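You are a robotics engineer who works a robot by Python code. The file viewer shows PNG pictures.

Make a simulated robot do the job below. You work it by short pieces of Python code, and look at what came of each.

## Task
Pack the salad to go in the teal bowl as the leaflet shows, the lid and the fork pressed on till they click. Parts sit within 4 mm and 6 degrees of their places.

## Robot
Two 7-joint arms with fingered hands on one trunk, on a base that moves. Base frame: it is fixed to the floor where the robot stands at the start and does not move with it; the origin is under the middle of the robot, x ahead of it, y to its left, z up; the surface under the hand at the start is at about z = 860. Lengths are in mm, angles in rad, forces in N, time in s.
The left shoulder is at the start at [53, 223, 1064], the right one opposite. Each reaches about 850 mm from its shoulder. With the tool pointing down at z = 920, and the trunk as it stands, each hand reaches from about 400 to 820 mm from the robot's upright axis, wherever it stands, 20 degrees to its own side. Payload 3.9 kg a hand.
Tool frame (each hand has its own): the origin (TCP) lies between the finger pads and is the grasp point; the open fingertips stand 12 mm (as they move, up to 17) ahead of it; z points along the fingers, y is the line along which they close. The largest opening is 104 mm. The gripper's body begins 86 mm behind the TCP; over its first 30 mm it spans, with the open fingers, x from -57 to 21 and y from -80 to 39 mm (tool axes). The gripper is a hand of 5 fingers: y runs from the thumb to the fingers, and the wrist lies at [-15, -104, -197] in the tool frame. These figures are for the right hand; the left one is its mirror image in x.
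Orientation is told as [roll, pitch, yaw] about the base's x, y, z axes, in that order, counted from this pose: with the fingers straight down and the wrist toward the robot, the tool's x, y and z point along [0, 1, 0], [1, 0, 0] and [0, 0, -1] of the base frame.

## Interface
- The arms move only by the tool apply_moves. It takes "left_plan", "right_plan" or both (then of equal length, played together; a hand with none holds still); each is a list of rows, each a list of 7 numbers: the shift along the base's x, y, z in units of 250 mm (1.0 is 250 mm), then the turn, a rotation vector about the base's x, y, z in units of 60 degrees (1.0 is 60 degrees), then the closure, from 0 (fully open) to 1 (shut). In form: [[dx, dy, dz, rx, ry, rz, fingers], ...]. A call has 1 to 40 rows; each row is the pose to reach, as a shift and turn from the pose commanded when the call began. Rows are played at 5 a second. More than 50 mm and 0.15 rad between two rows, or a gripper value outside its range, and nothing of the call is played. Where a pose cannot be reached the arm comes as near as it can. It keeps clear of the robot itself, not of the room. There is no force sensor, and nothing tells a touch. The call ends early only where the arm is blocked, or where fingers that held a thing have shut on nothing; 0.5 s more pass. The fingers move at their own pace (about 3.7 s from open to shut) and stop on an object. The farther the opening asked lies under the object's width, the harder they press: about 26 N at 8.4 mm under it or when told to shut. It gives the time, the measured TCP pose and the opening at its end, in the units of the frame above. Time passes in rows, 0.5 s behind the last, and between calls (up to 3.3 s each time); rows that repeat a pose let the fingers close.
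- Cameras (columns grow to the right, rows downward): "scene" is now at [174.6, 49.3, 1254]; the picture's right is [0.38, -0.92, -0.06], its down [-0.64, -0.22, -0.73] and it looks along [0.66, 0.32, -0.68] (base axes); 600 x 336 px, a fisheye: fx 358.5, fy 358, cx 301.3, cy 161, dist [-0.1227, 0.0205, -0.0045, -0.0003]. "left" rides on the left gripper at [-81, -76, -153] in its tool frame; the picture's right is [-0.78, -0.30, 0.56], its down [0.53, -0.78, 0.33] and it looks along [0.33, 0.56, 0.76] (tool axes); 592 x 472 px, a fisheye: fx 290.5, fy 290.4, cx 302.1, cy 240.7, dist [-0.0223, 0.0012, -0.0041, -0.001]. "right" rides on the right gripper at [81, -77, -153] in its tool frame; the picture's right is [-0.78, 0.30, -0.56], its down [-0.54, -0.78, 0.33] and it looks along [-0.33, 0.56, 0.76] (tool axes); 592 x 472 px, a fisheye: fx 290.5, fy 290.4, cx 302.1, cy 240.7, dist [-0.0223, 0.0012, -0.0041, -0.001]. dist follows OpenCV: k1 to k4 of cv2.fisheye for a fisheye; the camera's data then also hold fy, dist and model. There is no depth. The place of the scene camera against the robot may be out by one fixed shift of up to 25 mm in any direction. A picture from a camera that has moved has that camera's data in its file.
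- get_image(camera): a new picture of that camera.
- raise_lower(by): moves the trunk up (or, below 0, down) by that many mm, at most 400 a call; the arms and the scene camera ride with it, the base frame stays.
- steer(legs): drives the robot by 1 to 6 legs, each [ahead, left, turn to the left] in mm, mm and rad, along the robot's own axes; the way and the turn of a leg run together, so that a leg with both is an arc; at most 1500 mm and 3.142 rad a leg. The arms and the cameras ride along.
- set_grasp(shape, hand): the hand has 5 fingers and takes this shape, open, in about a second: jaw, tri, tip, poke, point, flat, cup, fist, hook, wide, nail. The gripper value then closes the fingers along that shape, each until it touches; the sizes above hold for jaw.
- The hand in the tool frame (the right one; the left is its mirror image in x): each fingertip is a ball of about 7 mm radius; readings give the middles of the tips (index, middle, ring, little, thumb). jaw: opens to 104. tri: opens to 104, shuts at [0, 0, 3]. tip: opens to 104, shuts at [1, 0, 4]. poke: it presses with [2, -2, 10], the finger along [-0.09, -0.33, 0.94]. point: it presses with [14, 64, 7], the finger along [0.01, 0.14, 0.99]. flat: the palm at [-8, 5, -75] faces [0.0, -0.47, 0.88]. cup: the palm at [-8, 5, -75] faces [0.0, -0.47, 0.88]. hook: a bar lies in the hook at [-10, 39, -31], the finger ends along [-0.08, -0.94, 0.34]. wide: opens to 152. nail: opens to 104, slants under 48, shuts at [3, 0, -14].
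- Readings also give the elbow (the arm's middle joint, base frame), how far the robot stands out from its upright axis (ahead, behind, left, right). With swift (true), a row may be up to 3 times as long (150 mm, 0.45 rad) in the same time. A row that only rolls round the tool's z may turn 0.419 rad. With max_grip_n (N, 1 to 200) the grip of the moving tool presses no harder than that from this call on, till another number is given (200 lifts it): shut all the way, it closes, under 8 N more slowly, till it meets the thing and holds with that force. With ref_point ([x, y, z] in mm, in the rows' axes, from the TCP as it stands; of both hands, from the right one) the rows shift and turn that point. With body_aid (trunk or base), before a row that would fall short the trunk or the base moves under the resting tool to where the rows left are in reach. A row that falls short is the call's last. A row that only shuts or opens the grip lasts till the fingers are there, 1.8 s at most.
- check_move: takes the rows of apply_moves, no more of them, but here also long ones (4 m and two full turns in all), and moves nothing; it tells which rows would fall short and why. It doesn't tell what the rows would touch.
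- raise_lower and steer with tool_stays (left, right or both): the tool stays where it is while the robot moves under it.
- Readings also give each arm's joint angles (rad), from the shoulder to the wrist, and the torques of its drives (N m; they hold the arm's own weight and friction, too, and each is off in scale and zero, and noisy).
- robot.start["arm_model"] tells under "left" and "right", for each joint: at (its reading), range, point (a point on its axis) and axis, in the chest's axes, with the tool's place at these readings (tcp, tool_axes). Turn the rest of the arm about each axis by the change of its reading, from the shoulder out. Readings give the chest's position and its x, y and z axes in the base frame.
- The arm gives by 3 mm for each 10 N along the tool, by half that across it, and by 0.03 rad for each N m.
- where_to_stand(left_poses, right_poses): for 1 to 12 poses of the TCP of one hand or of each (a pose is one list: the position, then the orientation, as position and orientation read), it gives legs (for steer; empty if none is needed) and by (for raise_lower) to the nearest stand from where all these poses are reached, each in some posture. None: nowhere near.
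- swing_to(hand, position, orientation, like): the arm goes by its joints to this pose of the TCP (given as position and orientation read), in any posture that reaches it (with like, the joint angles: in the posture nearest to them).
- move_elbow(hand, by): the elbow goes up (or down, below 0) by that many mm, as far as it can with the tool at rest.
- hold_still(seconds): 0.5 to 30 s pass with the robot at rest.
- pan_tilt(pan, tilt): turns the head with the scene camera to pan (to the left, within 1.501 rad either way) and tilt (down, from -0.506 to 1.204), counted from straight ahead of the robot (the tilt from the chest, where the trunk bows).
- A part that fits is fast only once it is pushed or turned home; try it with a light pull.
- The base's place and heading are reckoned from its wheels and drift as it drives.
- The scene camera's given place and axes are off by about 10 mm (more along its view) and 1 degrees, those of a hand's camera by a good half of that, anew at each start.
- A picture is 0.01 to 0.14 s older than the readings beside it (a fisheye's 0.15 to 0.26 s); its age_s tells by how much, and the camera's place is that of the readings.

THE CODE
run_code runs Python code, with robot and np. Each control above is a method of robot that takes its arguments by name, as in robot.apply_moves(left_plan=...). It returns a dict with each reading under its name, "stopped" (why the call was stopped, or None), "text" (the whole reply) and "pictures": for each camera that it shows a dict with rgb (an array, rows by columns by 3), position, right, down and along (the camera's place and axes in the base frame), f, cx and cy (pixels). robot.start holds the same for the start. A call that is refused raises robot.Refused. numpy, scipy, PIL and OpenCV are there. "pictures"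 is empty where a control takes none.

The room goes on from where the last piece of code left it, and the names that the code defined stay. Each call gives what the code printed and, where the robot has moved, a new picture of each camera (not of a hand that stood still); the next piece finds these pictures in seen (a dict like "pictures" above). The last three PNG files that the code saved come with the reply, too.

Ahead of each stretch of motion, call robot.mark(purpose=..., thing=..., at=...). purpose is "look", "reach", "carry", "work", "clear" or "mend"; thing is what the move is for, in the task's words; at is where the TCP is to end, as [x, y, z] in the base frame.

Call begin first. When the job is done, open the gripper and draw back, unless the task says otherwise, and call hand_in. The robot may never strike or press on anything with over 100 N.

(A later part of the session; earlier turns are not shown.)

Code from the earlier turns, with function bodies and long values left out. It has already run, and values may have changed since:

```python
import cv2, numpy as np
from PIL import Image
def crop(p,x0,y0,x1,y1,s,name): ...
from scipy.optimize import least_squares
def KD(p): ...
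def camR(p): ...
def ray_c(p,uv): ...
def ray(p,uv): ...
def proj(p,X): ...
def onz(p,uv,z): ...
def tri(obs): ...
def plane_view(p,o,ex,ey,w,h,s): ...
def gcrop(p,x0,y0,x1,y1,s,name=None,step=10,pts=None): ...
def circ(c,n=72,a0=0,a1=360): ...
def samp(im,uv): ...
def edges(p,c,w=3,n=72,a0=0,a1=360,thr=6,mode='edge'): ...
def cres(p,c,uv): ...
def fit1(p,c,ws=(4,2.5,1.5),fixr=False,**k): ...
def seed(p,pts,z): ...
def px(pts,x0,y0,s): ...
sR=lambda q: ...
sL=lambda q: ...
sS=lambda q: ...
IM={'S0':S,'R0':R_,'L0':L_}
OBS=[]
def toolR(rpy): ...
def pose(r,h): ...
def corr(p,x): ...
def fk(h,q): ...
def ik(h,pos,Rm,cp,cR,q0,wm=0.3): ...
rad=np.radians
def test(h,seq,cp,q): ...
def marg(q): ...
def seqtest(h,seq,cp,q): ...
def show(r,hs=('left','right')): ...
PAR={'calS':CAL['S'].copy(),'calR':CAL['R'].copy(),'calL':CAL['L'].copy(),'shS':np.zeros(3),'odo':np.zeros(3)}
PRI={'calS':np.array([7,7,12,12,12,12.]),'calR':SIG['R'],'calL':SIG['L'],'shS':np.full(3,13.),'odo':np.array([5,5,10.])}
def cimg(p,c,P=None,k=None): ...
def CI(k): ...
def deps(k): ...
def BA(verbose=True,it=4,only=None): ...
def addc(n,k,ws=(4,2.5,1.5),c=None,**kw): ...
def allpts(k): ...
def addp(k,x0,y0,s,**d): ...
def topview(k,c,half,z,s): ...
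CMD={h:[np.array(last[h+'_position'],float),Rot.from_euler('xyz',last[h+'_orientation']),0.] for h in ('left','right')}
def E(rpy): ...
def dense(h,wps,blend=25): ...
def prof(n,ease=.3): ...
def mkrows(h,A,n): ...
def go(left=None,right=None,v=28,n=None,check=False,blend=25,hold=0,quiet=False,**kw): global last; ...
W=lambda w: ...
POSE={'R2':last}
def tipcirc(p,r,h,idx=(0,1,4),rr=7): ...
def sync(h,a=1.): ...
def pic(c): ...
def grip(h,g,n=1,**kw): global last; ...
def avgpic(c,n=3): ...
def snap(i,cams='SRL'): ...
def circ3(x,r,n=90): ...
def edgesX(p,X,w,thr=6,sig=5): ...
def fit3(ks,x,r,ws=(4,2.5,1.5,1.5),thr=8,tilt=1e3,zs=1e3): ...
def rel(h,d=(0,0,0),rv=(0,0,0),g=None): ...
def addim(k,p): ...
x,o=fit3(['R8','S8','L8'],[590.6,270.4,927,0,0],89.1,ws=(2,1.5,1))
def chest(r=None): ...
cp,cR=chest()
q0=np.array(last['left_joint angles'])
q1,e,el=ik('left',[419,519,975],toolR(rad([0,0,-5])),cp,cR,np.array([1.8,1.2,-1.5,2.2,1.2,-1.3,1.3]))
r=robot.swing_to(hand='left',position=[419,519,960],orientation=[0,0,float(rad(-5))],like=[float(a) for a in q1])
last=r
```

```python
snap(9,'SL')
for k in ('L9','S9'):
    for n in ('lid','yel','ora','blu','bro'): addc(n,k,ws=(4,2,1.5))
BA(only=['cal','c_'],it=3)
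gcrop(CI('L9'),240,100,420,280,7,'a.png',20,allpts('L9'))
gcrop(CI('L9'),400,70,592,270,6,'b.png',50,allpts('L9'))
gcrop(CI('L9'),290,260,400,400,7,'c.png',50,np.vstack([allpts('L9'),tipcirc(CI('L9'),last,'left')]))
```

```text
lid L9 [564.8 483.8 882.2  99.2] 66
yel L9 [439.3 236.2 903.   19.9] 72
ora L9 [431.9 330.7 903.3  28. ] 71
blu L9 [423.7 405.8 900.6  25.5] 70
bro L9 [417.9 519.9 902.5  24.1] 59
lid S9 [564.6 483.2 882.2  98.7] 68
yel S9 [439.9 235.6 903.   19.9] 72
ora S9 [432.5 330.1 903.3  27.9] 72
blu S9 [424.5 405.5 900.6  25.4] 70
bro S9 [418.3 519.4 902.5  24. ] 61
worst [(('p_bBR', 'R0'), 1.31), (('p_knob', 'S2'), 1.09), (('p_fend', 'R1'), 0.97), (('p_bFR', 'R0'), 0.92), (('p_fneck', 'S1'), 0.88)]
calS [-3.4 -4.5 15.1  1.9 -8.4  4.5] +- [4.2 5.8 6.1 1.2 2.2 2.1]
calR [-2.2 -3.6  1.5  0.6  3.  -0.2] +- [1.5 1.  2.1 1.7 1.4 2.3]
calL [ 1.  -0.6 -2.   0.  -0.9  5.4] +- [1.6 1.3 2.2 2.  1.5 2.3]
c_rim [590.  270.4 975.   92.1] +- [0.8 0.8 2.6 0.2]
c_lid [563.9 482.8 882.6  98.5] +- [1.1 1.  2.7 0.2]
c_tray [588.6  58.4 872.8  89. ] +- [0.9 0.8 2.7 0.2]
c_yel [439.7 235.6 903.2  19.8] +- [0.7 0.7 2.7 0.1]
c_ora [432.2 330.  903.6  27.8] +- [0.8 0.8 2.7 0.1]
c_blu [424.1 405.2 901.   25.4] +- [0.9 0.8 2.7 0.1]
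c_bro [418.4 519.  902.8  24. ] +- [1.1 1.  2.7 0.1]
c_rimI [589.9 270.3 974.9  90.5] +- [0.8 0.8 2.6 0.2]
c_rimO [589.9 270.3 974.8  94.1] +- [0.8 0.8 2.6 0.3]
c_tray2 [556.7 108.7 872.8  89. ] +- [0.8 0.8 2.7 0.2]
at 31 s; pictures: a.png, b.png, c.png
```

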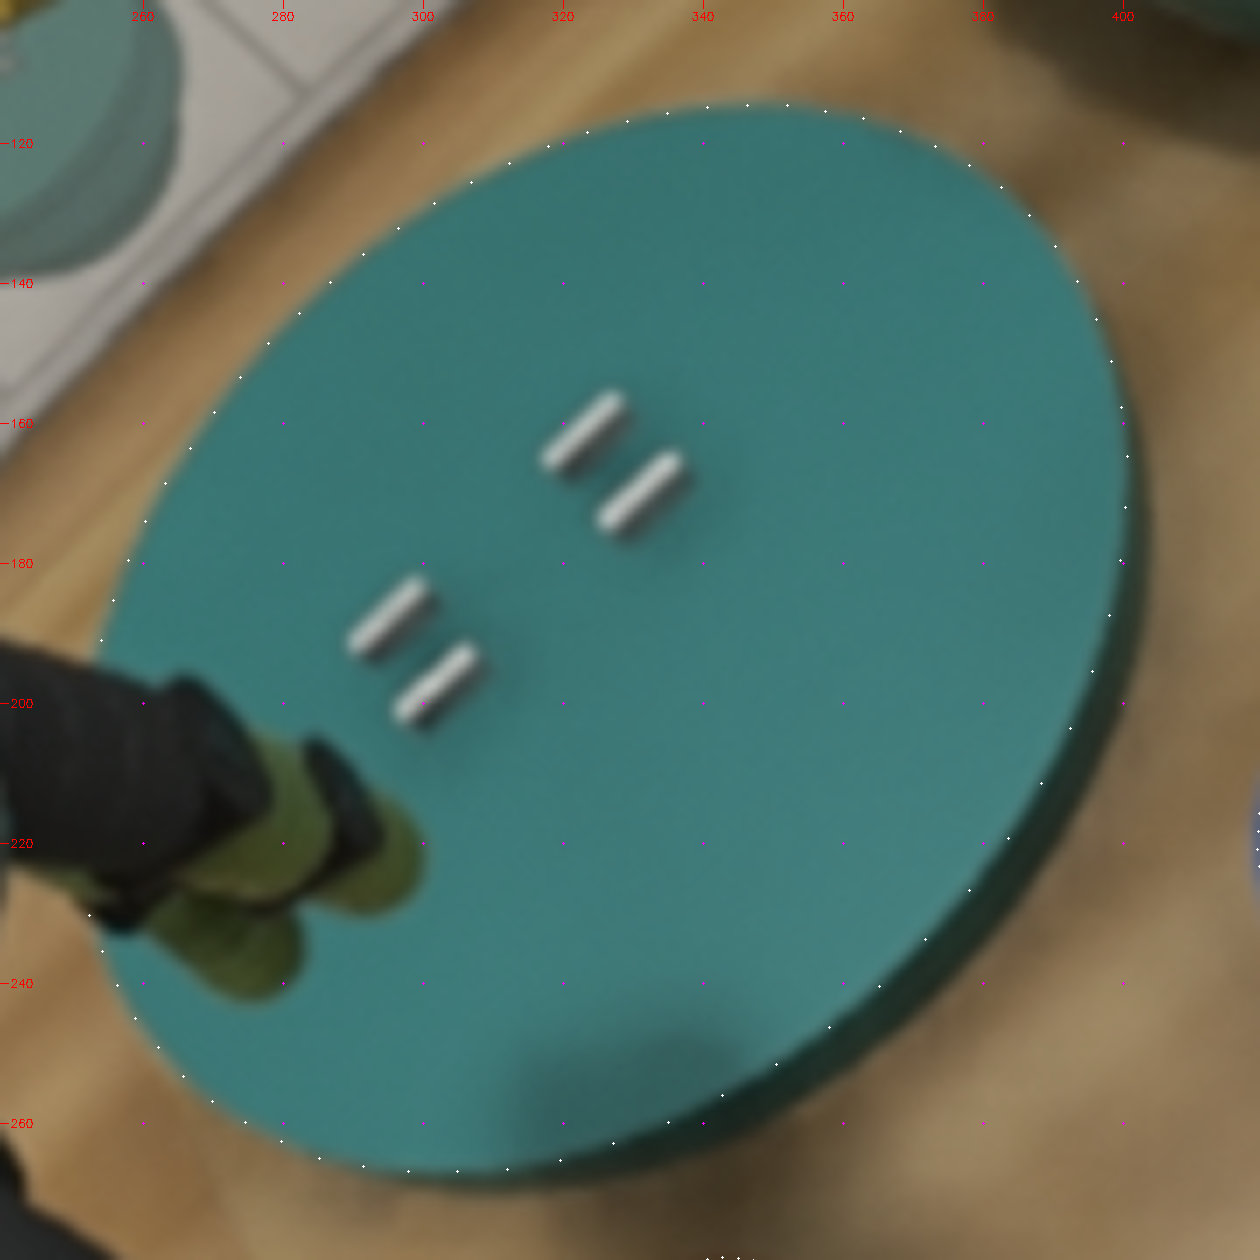

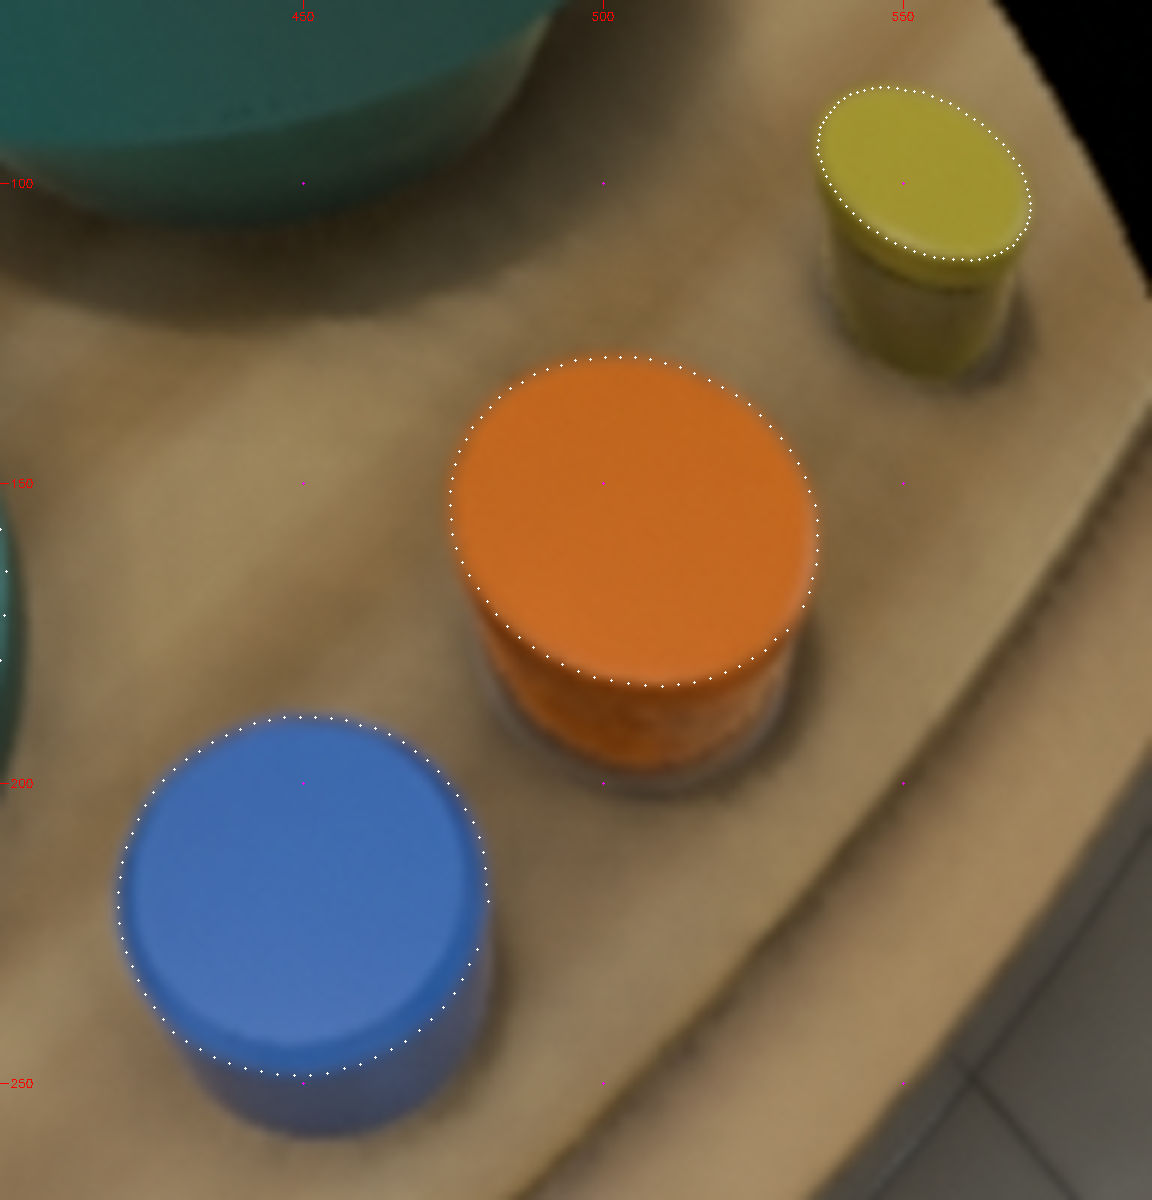

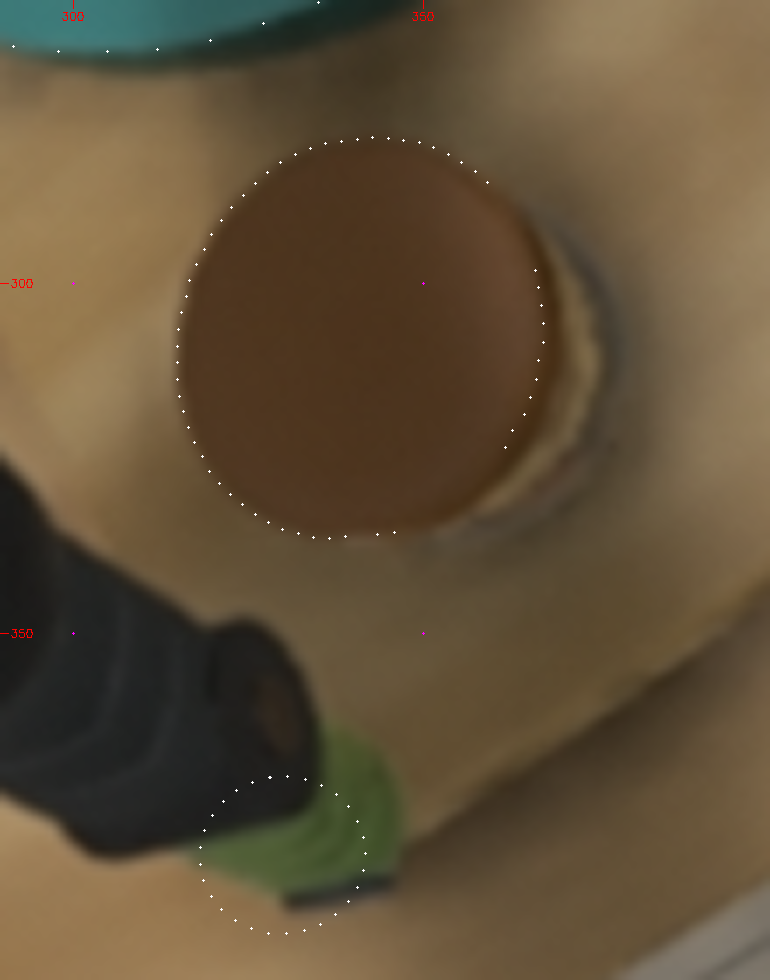

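```python
addp('L9',240,100,7,cFL=(434,681),cFR=(639,490),cBL=(385,614),cBR=(582,429))
sync('left',.5)
r=go(left=[([418.5,519,915],None,W(70)),([418.5,519,895.5],None,W(66))],n=7,blend=5)
snap(10,'L')
c,uv=fit1(CI('L10'),PAR['c_bro'],ws=(5,3,1.5),thr=4); print(c,len(uv))
if len(uv)>40 and np.linalg.norm(c[:2]-CMD['left'][0][:2])<3:
    for n in ('lid','ora','blu','bro'): addc(n,'L10',ws=(4,2,1.5))
    r=grip('left',1,n=2,max_grip_n=10)
```

```text
t 33.0 stopped None base [35.5, 190.5, 0.006] chest [54.5, 192.5, 1066.4]
left [418.5, 517.3, 895.3] [-0.1 -0.1 -5.1] w 61.8 tri 
  q [1.503, 1.63, -1.229, 2.424, 1.232, -1.157, 0.784] el [88.2, 745.5, 1070.0] 
  tq [5.96, 2.01, 5.84, -0.68, -0.42, 0.48, 0.01] 
  tips [[-9.0, 37.6, 4.0], [9.0, 37.8, 4.1], [24.5, -6.5, -56.3], [37.4, -8.5, -62.1], [0.0, -36.2, 2.8]]
  meas-cmd left [ 0.  -1.7 -0.2] [-0.03 -0.03 -0.05]
[418.08 517.61 902.8   25.7 ] 29
at 33 s; pictures: scene, left
```

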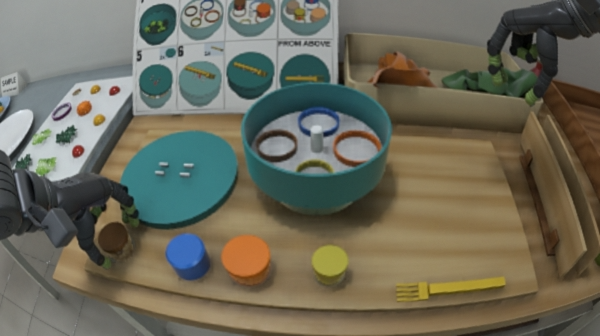

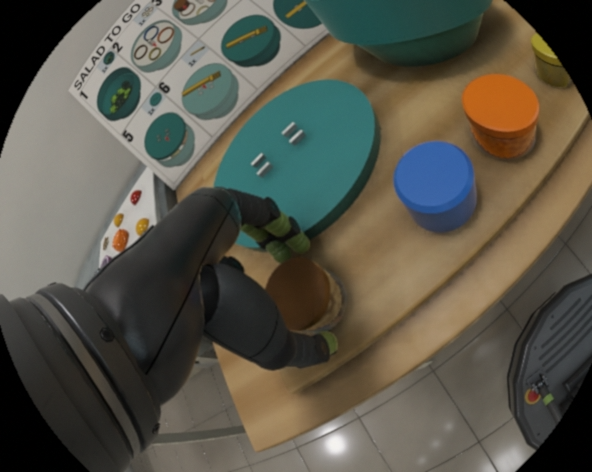

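```python
for n in ('lid','ora','blu'): addc(n,'L10',ws=(4,2,1.5))
r=grip('left',1,n=2,max_grip_n=10)
snap(11,'LS')
for n in ('lid','ora','blu'): addc(n,'L11',ws=(4,2,1.5))
for n in ('lid','ora','blu','yel'): addc(n,'S11',ws=(3,2,1.5))
BA(only=['calL','c_bro'],it=2)
def bright(p,g=.6):
    q=dict(p); q['rgb']=(255*(p['rgb']/255.)**g).astype(np.uint8); return q
cb=PAR['c_bro']
Image.fromarray(np.hstack([gcrop(bright(CI(k)),240,205,360,375,6,None,50,np.vstack([proj(CI(k),circ(cb,40)),proj(CI(k),circ([cb[0],cb[1],869,cb[3]],20)),tipcirc(CI(k),POSE[k],'left')])) for k in ('L10','L11')])).save('a.png')
gcrop(CI('L10'),235,105,325,190,12,'b.png',20)
```

```text
lid L10 [565.8 483.  882.6  98.4] 58
ora L10 [434.3 330.8 903.6  27.8] 72
blu L10 [426.1 405.2 901.   25.3] 70
t 35.4 stopped None base [35.5, 190.5, 0.006] chest [54.4, 192.5, 1066.4]
left [418.4, 517.3, 895.4] [-0.1 -0.2 -5.1] w 38.7 tri 
  q [1.503, 1.63, -1.229, 2.424, 1.232, -1.157, 0.784] el [88.2, 745.5, 1070.0] 
  tq [5.41, 2.33, 5.94, -0.75, -0.47, 0.54, 0.0] 
  tips [[-9.0, 24.0, 4.6], [8.2, 24.5, 3.9], [23.7, -8.4, -63.4], [35.8, -8.3, -68.1], [-0.7, -30.3, 2.5]]
lid L11 [565.6 483.  882.6  98.4] 57
ora L11 [434.2 330.9 903.6  27.7] 72
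blu L11 [426.  405.3 901.   25.3] 70
lid S11 [563.9 483.  882.6  98.5] 65
ora S11 [432.2 330.  903.6  27.8] 72
blu S11 [424.1 405.3 901.   25.4] 70
yel S11 [439.6 235.8 903.2  19.8] 72
worst [(('p_bBR', 'R0'), 1.33), (('p_knob', 'S2'), 1.1), (('p_fend', 'R1'), 0.98), (('p_bFR', 'R0'), 0.94), (('p_fneck', 'S1'), 0.88)]
calL [ 1.1  0.2 -2.7  0.3 -1.   5.4] +- [1.6 1.2 2.2 1.9 1.4 2.2]
c_bro [418.2 519.3 902.7  24. ] +- [1.1 0.9 2.6 0.1]
at 35 s; pictures: scene, left, a.png, b.png
```

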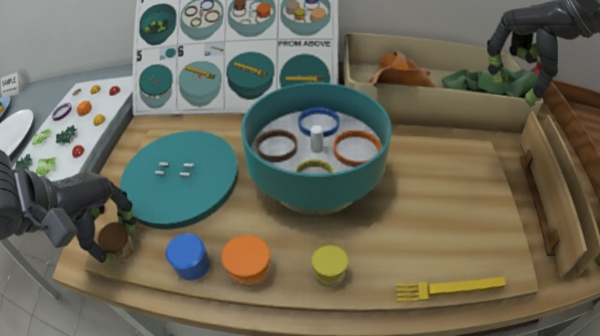

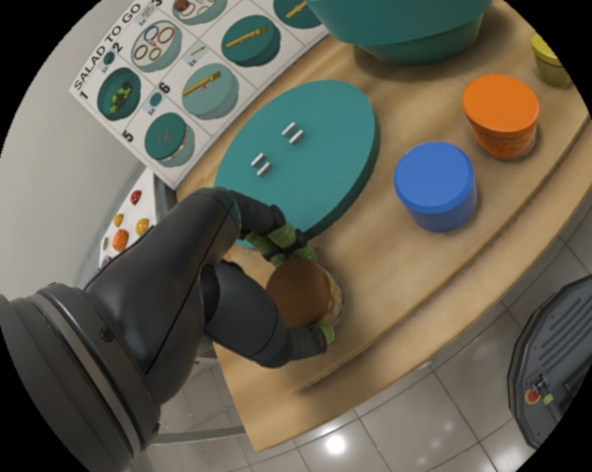

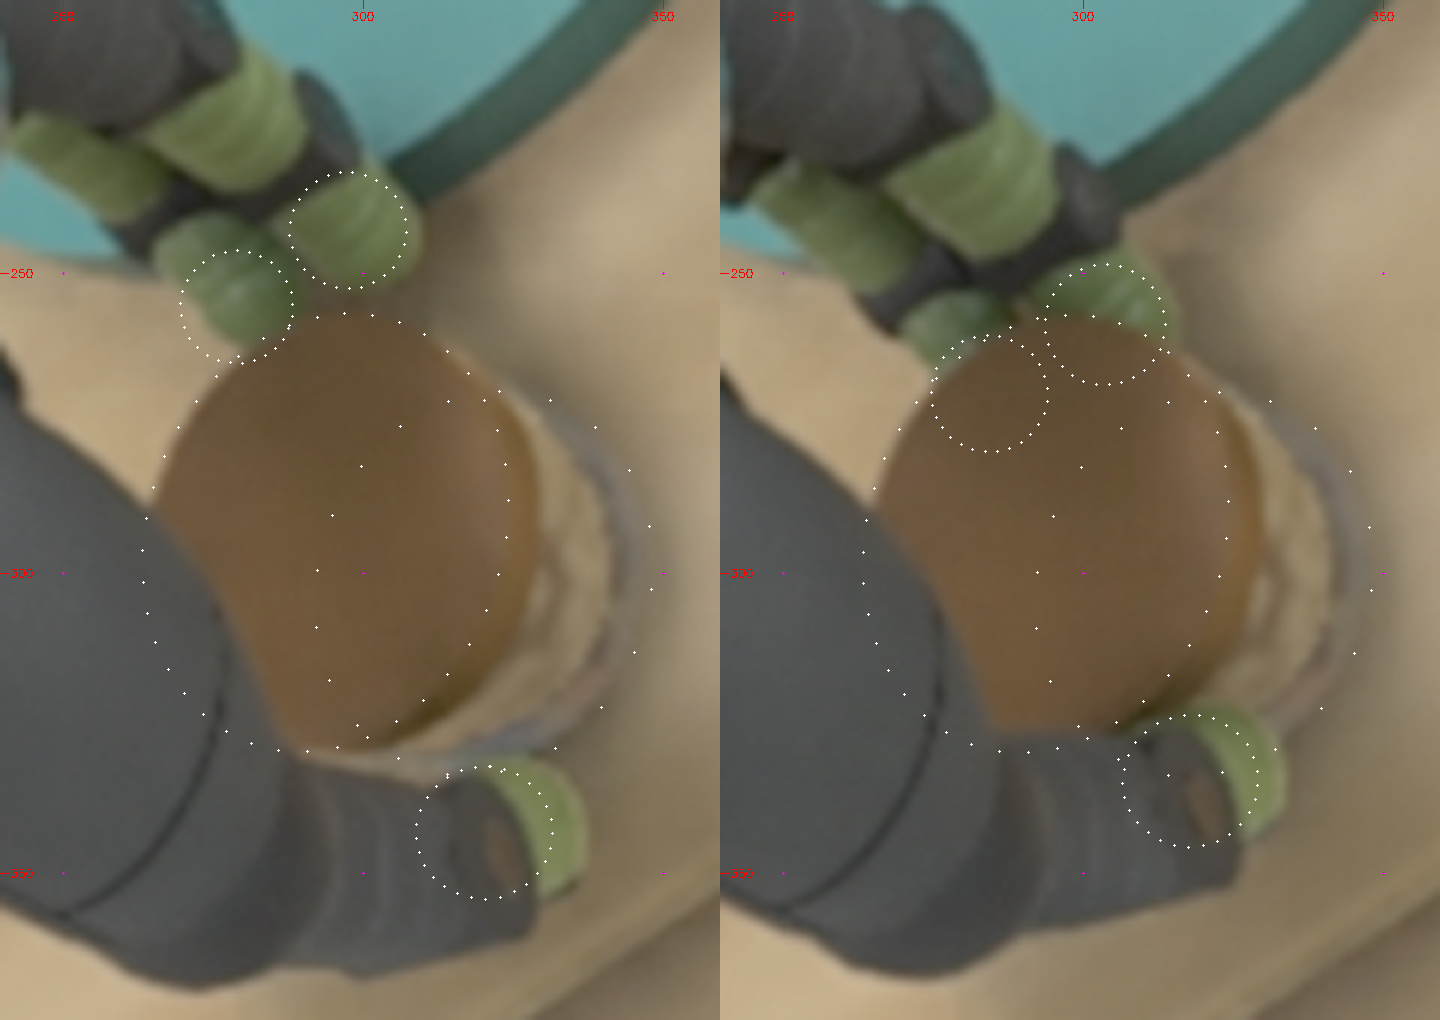

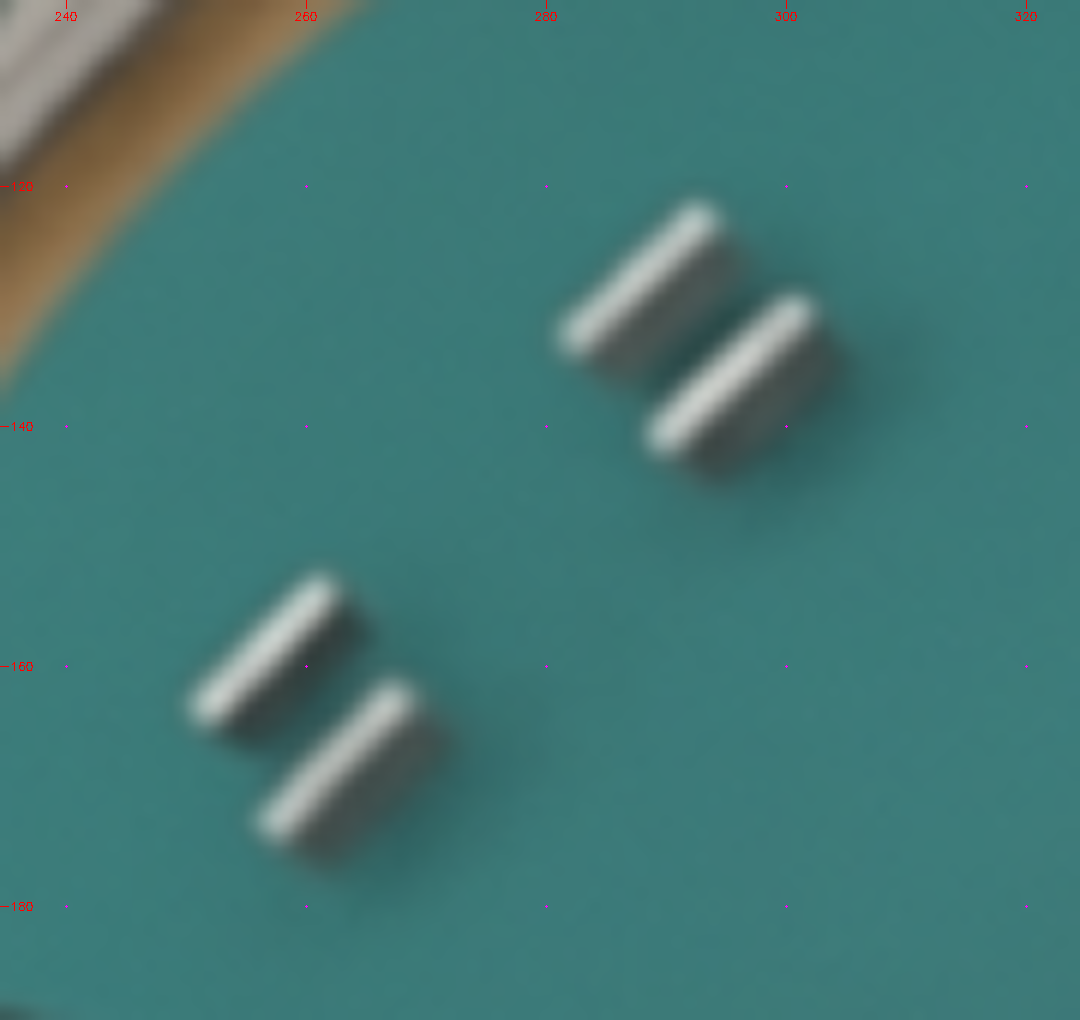

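```python
addp('L10',235,105,12,cFL=(334,760),cFR=(729,372),cBL=(263,648),cBR=(636,275))
RN=['ora','blu','bro','yel']; RA=dict(zip(RN,[-90,0,90,180]))
SH=np.array([29,26.7,25,20.6, 3,10, 53,53,53,53.])  # ri x4, thickness, height, distance x4
def ringc(x,n,sh=None):
    sh=SH if sh is None else sh; a=rad(x[3]+RA[n]); d=sh[6+RN.index(n)]; return np.array([x[0]+d*np.cos(a),x[1]+d*np.sin(a),x[2]])
def ringsil(p,x,sh,names=RN,N=48):
    out=[]; a=np.linspace(0,2*np.pi,N,endpoint=False); U=np.c_[np.cos(a),np.sin(a),0*a]
    for n in names:
        c=ringc(x,n,sh); ri=sh[RN.index(n)]
        for r,outer in ((ri,0),(ri+sh[4],1)):
            X=c+r*U; out.append((X,((p['position']-X)*U).sum(1)>0,outer))
    return out
def visible(p,X):
    c=PAR['c_rimI']; o=p['position']; t=(c[2]-X[:,2])/(o[2]-X[:,2]); Y=X+(o-X)*t[:,None]; return np.linalg.norm(Y[:,:2]-c[:2],axis=1)<c[3]-2
def fitrings(ks,x,shape=False,names=RN,ws=(3,2,1.5),inb=True,zs=1e3,thr=8):
    global SH
    x=np.array(x,float); sh=SH.copy(); ps=[CI(k) for k in ks]; z0=x[2]
    for w in ws:
        ed=[]
        for p in ps:
            e=[]
            for X,near,outer in ringsil(p,x,sh,names):
                top=(~near if outer else near); X=X+np.outer(top,[0,0,sh[5]]); q,nr,ok=edgesX(p,X,w,thr)
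                if inb: ok&=visible(p,X)
                e.append((top,q,nr,ok))
            ed.append(e)
        def f(v,full=False):
            s=v[4:] if shape else sh; R=[]
            for p,e in zip(ps,ed):
                R.append(np.concatenate([((proj(p,X+np.outer(top,[0,0,s[5]]))-q)*nr).sum(1)[ok] for (X,_,_),(top,q,nr,ok) in zip(ringsil(p,v,s,names),e)]))
            return R if full else np.concatenate(R+[[(v[2]-z0)/zs]])
        v=least_squares(f,np.r_[x,sh] if shape else x,loss='cauchy',f_scale=.35).x; x=v[:4]
        if shape: sh=v[4:]
    out={k:np.vstack([q[ok] for _,q,_,ok in e])[abs(r)<.7] for k,e,r in zip(ks,ed,f(v,True))}
    print(ks,x.round(2),sh.round(2) if shape else '',{k:len(u) for k,u in out.items()})
    if shape: SH=sh
    return x,out
x,o=fitrings(['R2','L0','S1'],[*PAR['c_tray'][:3],-55.7],True,inb=False,zs=.02)
x,o=fitrings(['R3','R4','S3'],[*PAR['c_tray2'][:3],-55.7],True,inb=False,zs=.02)
gcrop(CI('R3'),90,210,330,470,4,'a.png',50,o['R3'])
TX,o=fitrings(['R8','S8','L8','S9','L9'],[589.5,269.5,928,4.5])
gcrop(CI('R8'),80,50,250,180,6,'b.png',50,o['R8'])
for n in RN: print(n,ringc(TX,n))
```

```text
['R2', 'L0', 'S1'] [588.92  57.82 872.63 -55.87] [28.36 26.28 24.3  20.24  3.14  7.31 53.19 52.89 53.08 53.31] {'R2': 299, 'L0': 348, 'S1': 354}
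['R3', 'R4', 'S3'] [556.88 108.36 872.62 -56.18] [28.34 26.35 24.36 20.33  3.19  8.41 53.03 52.86 53.27 52.97] {'R3': 283, 'R4': 192, 'S3': 298}
['R8', 'S8', 'L8', 'S9', 'L9'] [589.14 269.82 928.86   4.2 ]  {'R8': 257, 'S8': 243, 'L8': 244, 'S9': 240, 'L9': 154}
ora [593.02 216.93 928.86]
blu [641.85 273.69 928.86]
bro [585.24 322.95 928.86]
yel [536.31 265.94 928.86]
at 35 s; pictures: a.png, b.png
```

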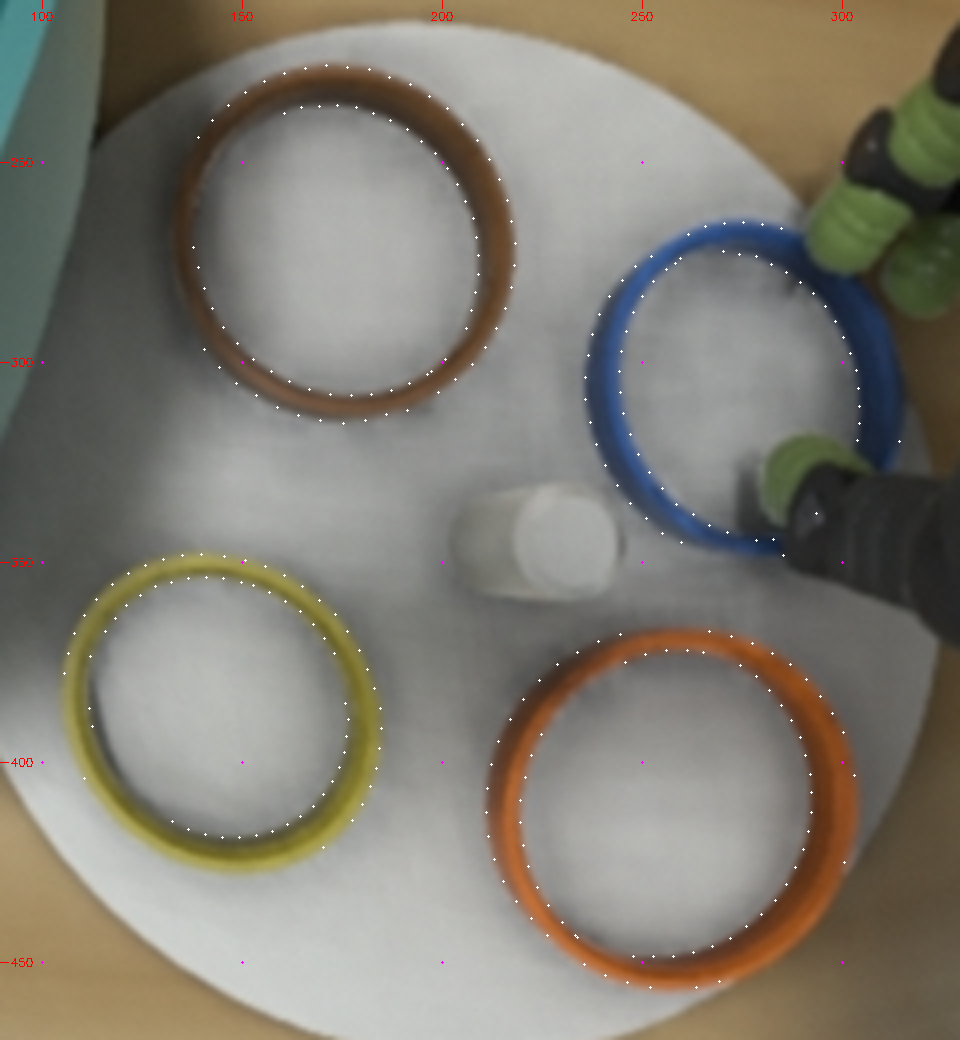

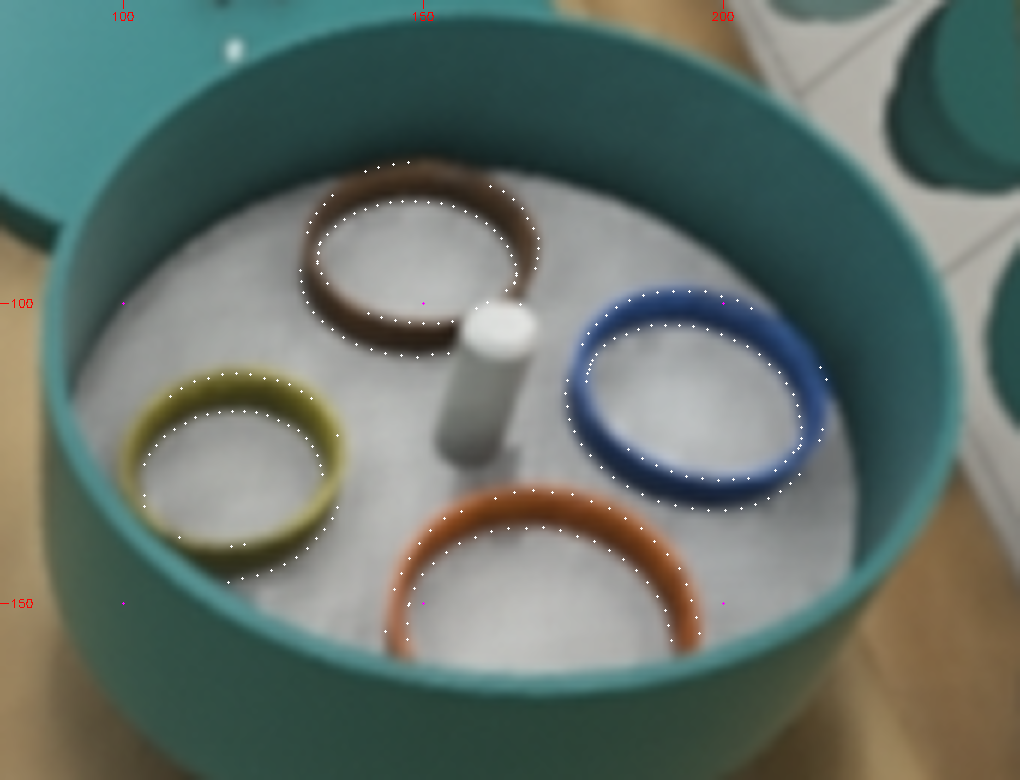

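```python
SH[6:]=53.05
def tocam(k,X): p=CI(k); return (np.array(X)-p['position'])@camR(p)
def fromcam(k,X): p=CI(k); return p['position']+np.array(X)@camR(p).T
ZB=869.3
cb=PAR['c_bro']; HELD=tocam('L11',[cb[:3],[cb[0],cb[1],ZB]])
tg=ringc(TX,'bro'); d=tg[:2]-cb[:2]; p0=CMD['left'][0].copy(); xy=p0[:2]+d
robot.mark(purpose='carry',thing='the brown cup',at=[float(xy[0]),float(xy[1]),955.])
wp=[([*(p0[:2]+.03*d),950],None),([*(p0[:2]+.45*d),1030],None),([*xy,1030],None),([*xy,970],None)]
t=go(left=wp,check=True,v=24,blend=18)
if 'every row is in reach' in t: r=go(left=wp,v=24,blend=18)
snap(12)
```

```text
17 rows: every row is in reach
left fingertips at the last pose, as now bent (base frame): [[609.0, 311.0, 966.0], [611.0, 328.0, 966.0], [580.0, 346.0, 1033.0], [581.0, 358.0, 1038.0], [555.0, 323.0, 967.0]]
t 39.8 stopped None base [35.5, 190.5, 0.006] chest [54.8, 190.1, 1070.1]
left [585.2, 322.3, 969.2] [ 0.1 -0.2 -5.1] w 38.4 tri 
  q [1.728, 0.677, -1.241, 1.859, 1.103, -1.562, 1.016] el [359.7, 606.9, 1072.7] 
  tq [15.76, 0.44, 7.0, -0.15, -0.67, 0.5, -0.02] 
  tips [[-9.0, 24.0, 4.6], [8.2, 24.5, 3.9], [24.7, -4.0, -65.7], [37.4, -4.9, -70.9], [-0.7, -30.3, 2.5]]
  meas-cmd left [-0.3 -0.2 -0.8] [ 0.08 -0.09 -0.05]
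at 40 s; pictures: scene, left
```

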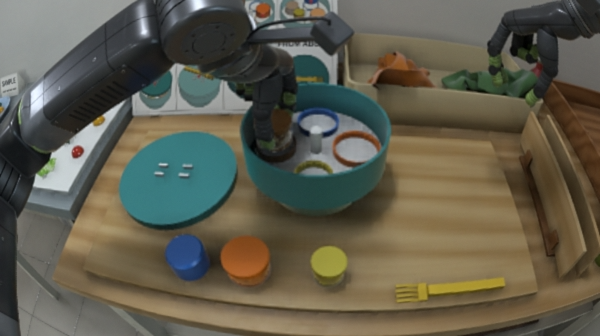

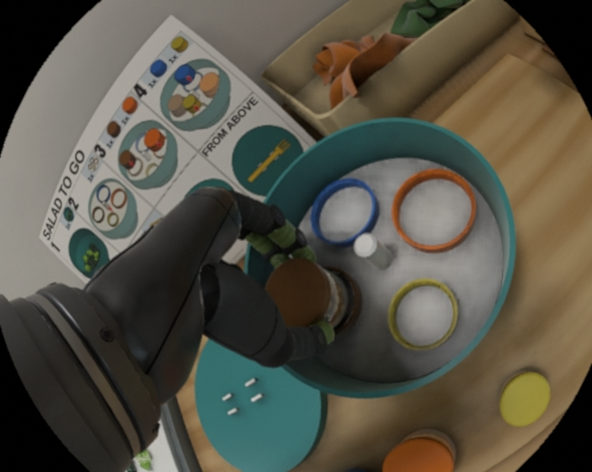

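```python
for n in ('rimI','rimO'): addc(n,'L12',ws=(2.5,1.5))
for n in ('lid','yel'): addc(n,'L12',ws=(3,2,1.5))
for n in ('lid','ora','blu','yel'): addc(n,'S12',ws=(3,2,1.5))
for n in ('ora','yel'): addc(n,'R12',ws=(3,2,1.5))
BA(only=['calL','c_rim'],it=2)
x,o=fitrings(['L12'],TX,names=['ora','blu','yel'])
x,o=fitrings(['L12'],TX,names=['ora','blu','yel'],zs=.1)
Hc=fromcam('L12',HELD); print(Hc, ringc(x,'bro'))
def cupov(k,Hc,r): return np.vstack([proj(CI(k),circ([*Hc[0],r],40)),proj(CI(k),circ([*Hc[1],r],20))])
Image.fromarray(np.hstack([gcrop(bright(CI('L12')),250,225,380,365,6,None,50,cupov('L12',Hc,24)),gcrop(bright(CI('R12')),120,40,190,110,12,None,50,cupov('R12',Hc,24))])).save('a.png')
gcrop(CI('L12'),220,100,560,440,3,'b.png',50,np.vstack([o['L12'],allpts('L12')]))
```

```text
rimI L12 [589.7 269.4 974.9  90.3] 54
rimO L12 [589.9 269.5 974.8  94. ] 57
lid L12 [563.6 482.9 882.6  99. ] 38
yel L12 [439.4 234.4 903.   20.1] 70
lid S12 [563.9 483.3 882.6  98.6] 72
ora S12 [432.4 330.2 903.3  27.9] 70
blu S12 [424.  405.3 900.9  25.2] 64
yel S12 [439.8 235.7 903.   19.9] 72
ora R12 [433.1 328.2 903.3  27.8] 68
yel R12 [440.4 234.3 903.   19.8] 72
worst [(('p_bBR', 'R0'), 1.35), (('p_knob', 'S2'), 1.13), (('p_fend', 'R1'), 0.98), (('p_bFR', 'R0'), 0.94), (('p_fneck', 'S1'), 0.89)]
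calL [ 0.8  0.7 -2.5  1.4 -0.5  5.7] +- [1.6 1.2 2.1 1.5 1.2 1.8]
c_rim [590.3 270.3 974.7  92.3] +- [0.8 0.7 2.6 0.2]
c_rimI [590.1 270.3 974.6  90.5] +- [0.8 0.7 2.6 0.2]
c_rimO [590.2 270.3 974.6  94.2] +- [0.8 0.7 2.6 0.2]
['L12'] [589.31 269.85 929.21   4.08]  {'L12': 215}
['L12'] [589.34 269.85 929.14   4.08]  {'L12': 213}
[[584.88 323.77 977.63]
 [584.93 323.76 944.19]] [585.56 322.76 929.14]
at 40 s; pictures: a.png, b.png
```

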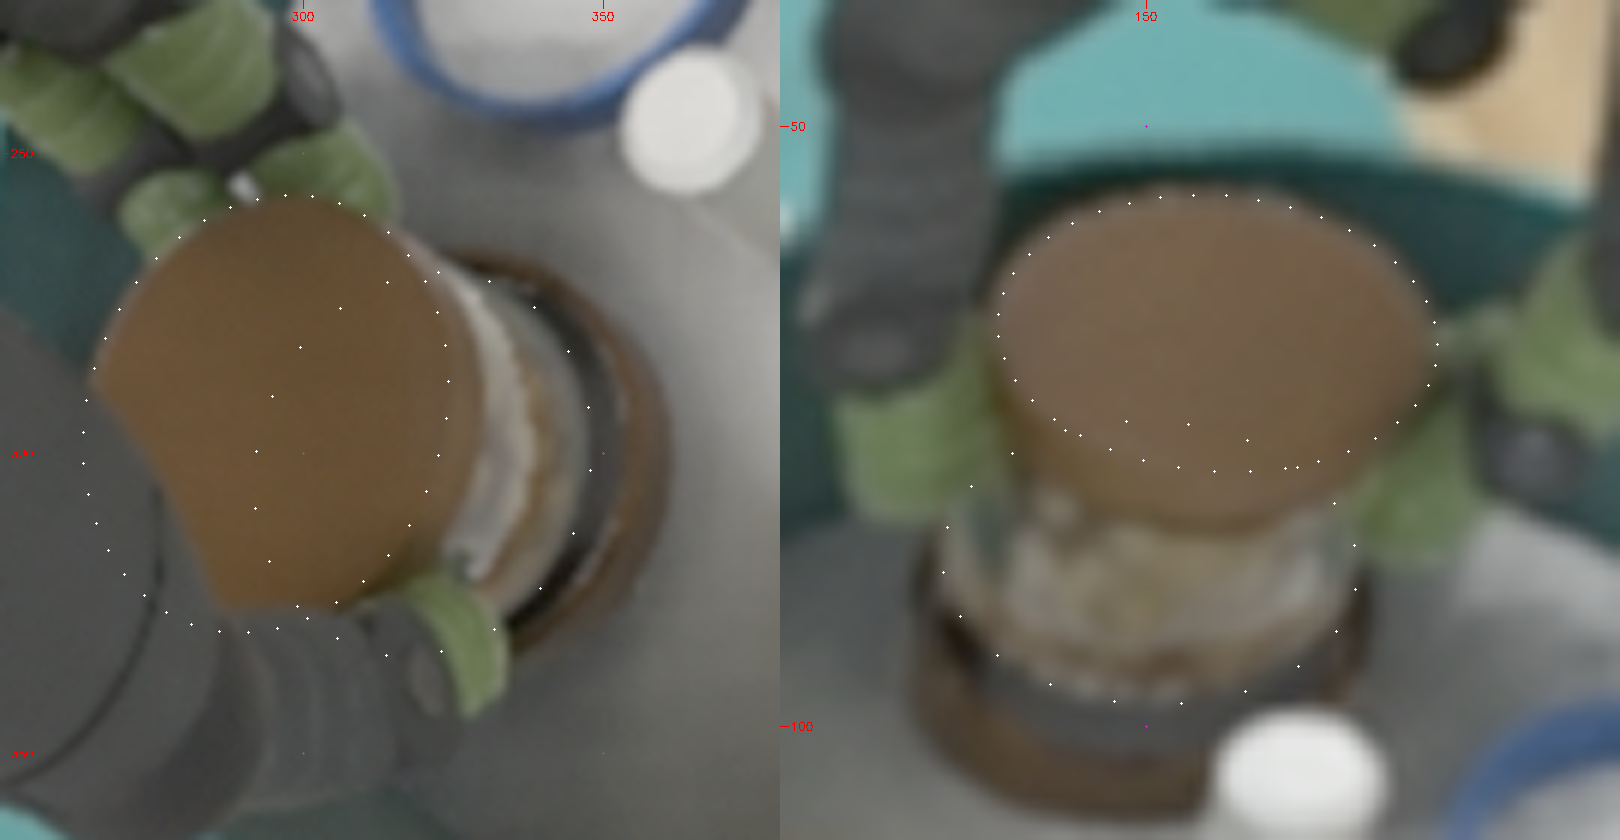

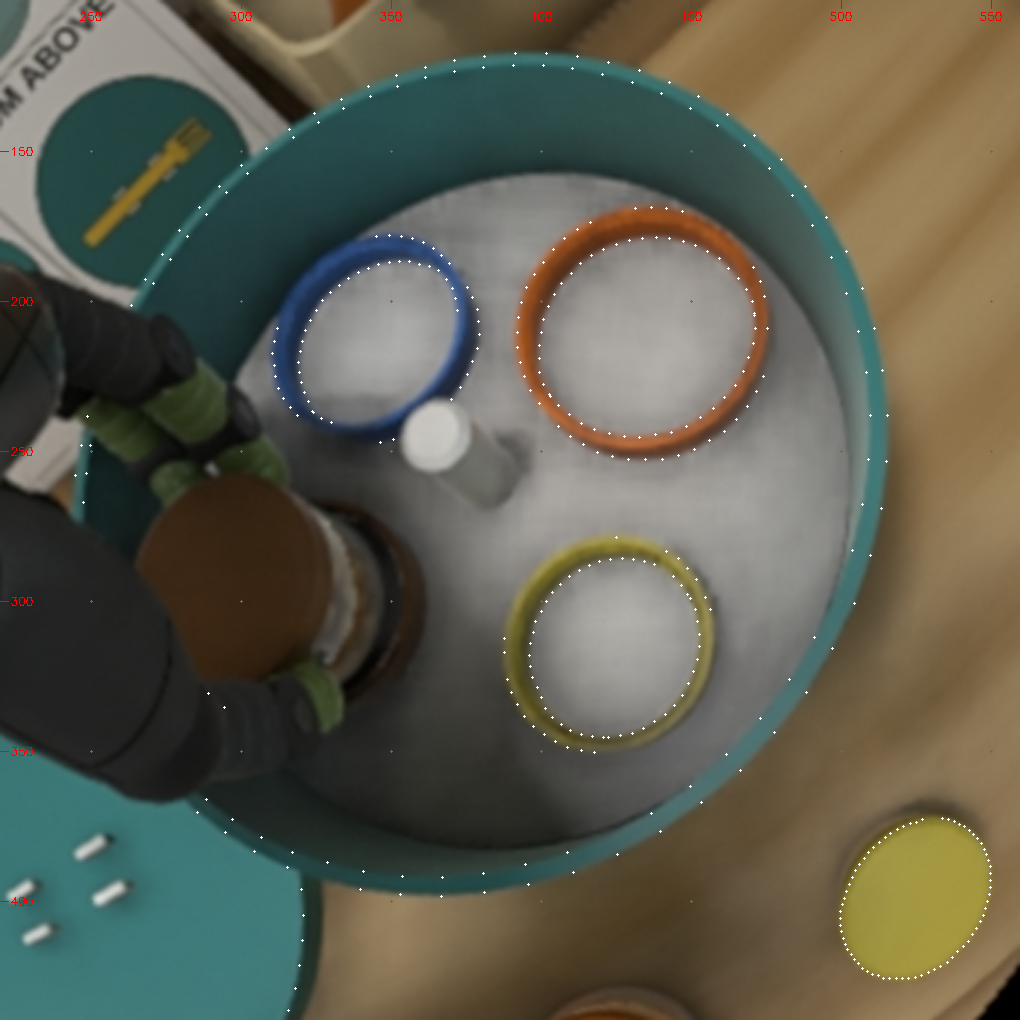

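```python
TX=x.copy()
r=go(left=[rel('left',(.9,-1,-3)),rel('left',(.9,-1,-15))],n=5,blend=2)
snap(13)
x,o=fitrings(['L13'],TX,names=['ora','blu','yel'])
Hc=fromcam('L13',HELD); print(Hc, ringc(x,'bro'))
Image.fromarray(np.hstack([gcrop(bright(CI('L13')),250,225,380,365,6,None,50,cupov('L13',Hc,24)),gcrop(bright(CI('R13')),120,40,190,110,12,None,50)])).save('a.png')
```

```text
t 41.2 stopped None base [35.5, 190.5, 0.006] chest [54.8, 190.1, 1070.1]
left [587.3, 321.2, 956.4] [ 0.1 -0.2 -5.1] w 38.4 tri 
  q [1.7, 0.679, -1.251, 1.868, 1.077, -1.543, 1.025] el [356.4, 606.0, 1063.8] 
  tq [16.0, 0.5, 6.98, -0.05, -0.68, 0.45, 0.03] 
  tips [[-9.0, 24.0, 4.6], [8.2, 24.5, 3.9], [24.7, -4.0, -65.7], [37.4, -4.9, -70.9], [-0.7, -30.3, 2.5]]
  meas-cmd left [ 0.9 -0.3  1.4] [ 0.08 -0.09 -0.05]
['L13'] [588.8  269.64 928.03   4.09]  {'L13': 206}
[[585.85 322.72 963.08]
 [585.9  322.75 929.64]] [585.02 322.56 928.03]
at 41 s; pictures: scene, left, a.png
```

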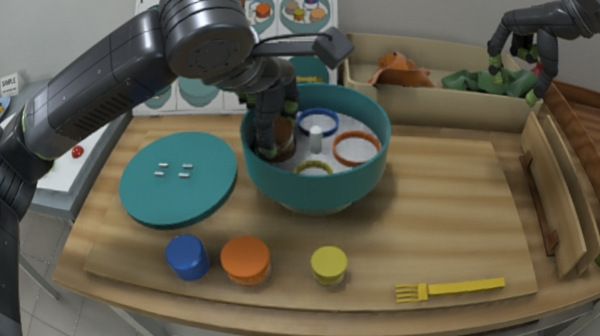

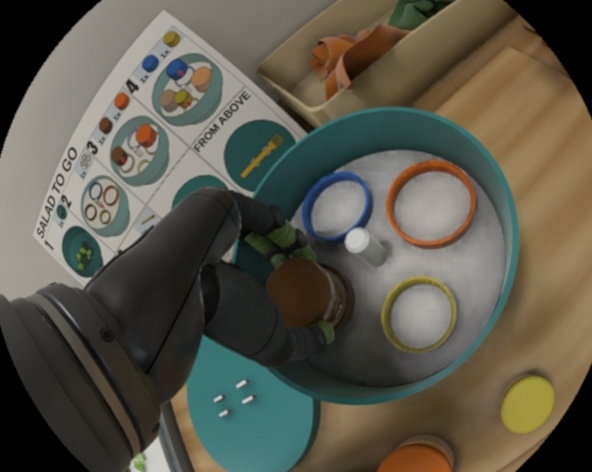

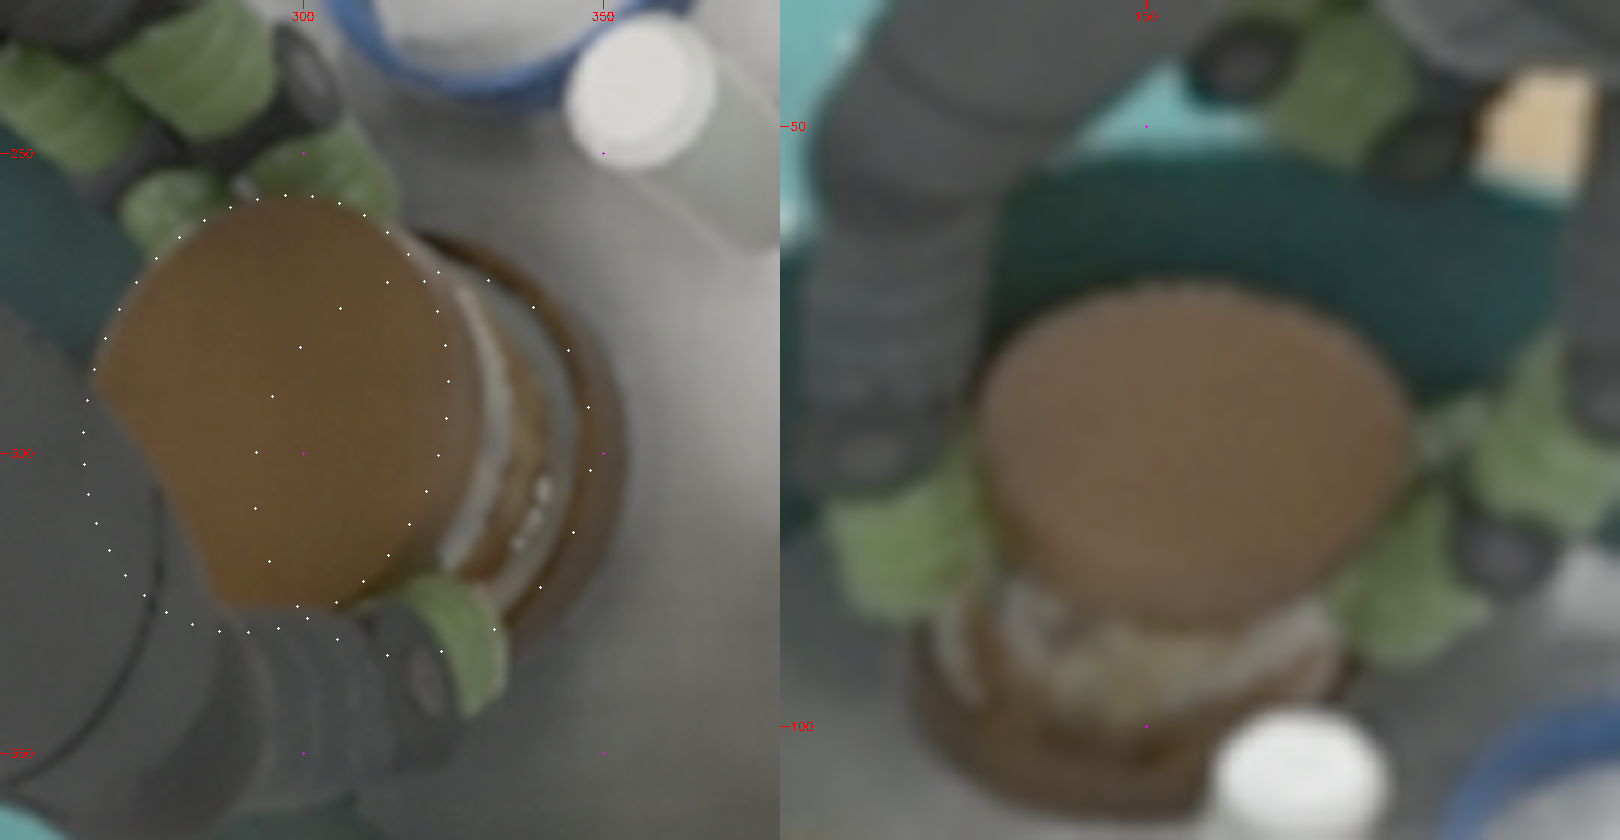

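```python
def release(h,dz,w):
    global last
    g=CMD[h][2]; r=robot.apply_moves(**{h+'_plan':[[0,0,dz/250,0,0,0,g],[0,0,dz/250,0,0,0,W(w)]]}); CMD[h][0]=CMD[h][0]+[0,0,dz]; CMD[h][2]=W(w); last=r; show(r,[h]); return r
robot.mark(purpose='clear',thing='the brown cup',at=[586,321,1005])
r=release('left',-1.6,60)
co=PAR['c_ora'].copy(); p0=CMD['left'][0].copy()
robot.mark(purpose='reach',thing='the orange cup',at=[float(co[0]),float(co[1]),896.])
r=go(left=[([*p0[:2],1012],None,W(60)),([co[0]-6,co[1],1018],None,W(74)),([co[0]-4,co[1],950],None,W(74)),([co[0],co[1],896],None,W(74))],v=24,blend=20)
snap(14)
```

```text
t 43.0 stopped None base [35.5, 190.5, 0.006] chest [54.8, 190.1, 1070.1]
left [587.0, 320.9, 952.9] [ 0.1 -0.2 -5.1] w 60.4 tri 
  q [1.696, 0.679, -1.253, 1.871, 1.072, -1.539, 1.026] el [353.4, 608.2, 1060.5] 
  tq [16.3, -0.02, 6.93, -0.3, -0.64, 0.38, 0.01] 
  tips [[-9.3, 36.7, 3.9], [8.1, 36.9, 4.1], [25.4, -8.4, -56.9], [36.4, -8.4, -61.7], [0.8, -38.6, 3.3]]
t 46.4 stopped None base [35.5, 190.5, 0.006] chest [53.6, 190.6, 1068.0]
left [431.9, 328.2, 896.1] [-0.1 -0.1 -5.1] w 74.4 tri 
  q [1.677, 0.874, -1.377, 2.475, 1.03, -1.63, 1.45] el [316.2, 653.4, 1053.3] 
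  tq [11.32, 0.7, 5.35, -0.37, -0.82, 0.18, -0.05] 
  tips [[-8.3, 43.8, 4.2], [7.6, 43.1, 4.3], [25.0, -6.9, -55.7], [36.4, -8.4, -61.7], [0.1, -45.6, 3.2]]
  meas-cmd left [-0.4 -2.   0.1] [-0.03 -0.03 -0.05]
at 46 s; pictures: scene, left
```

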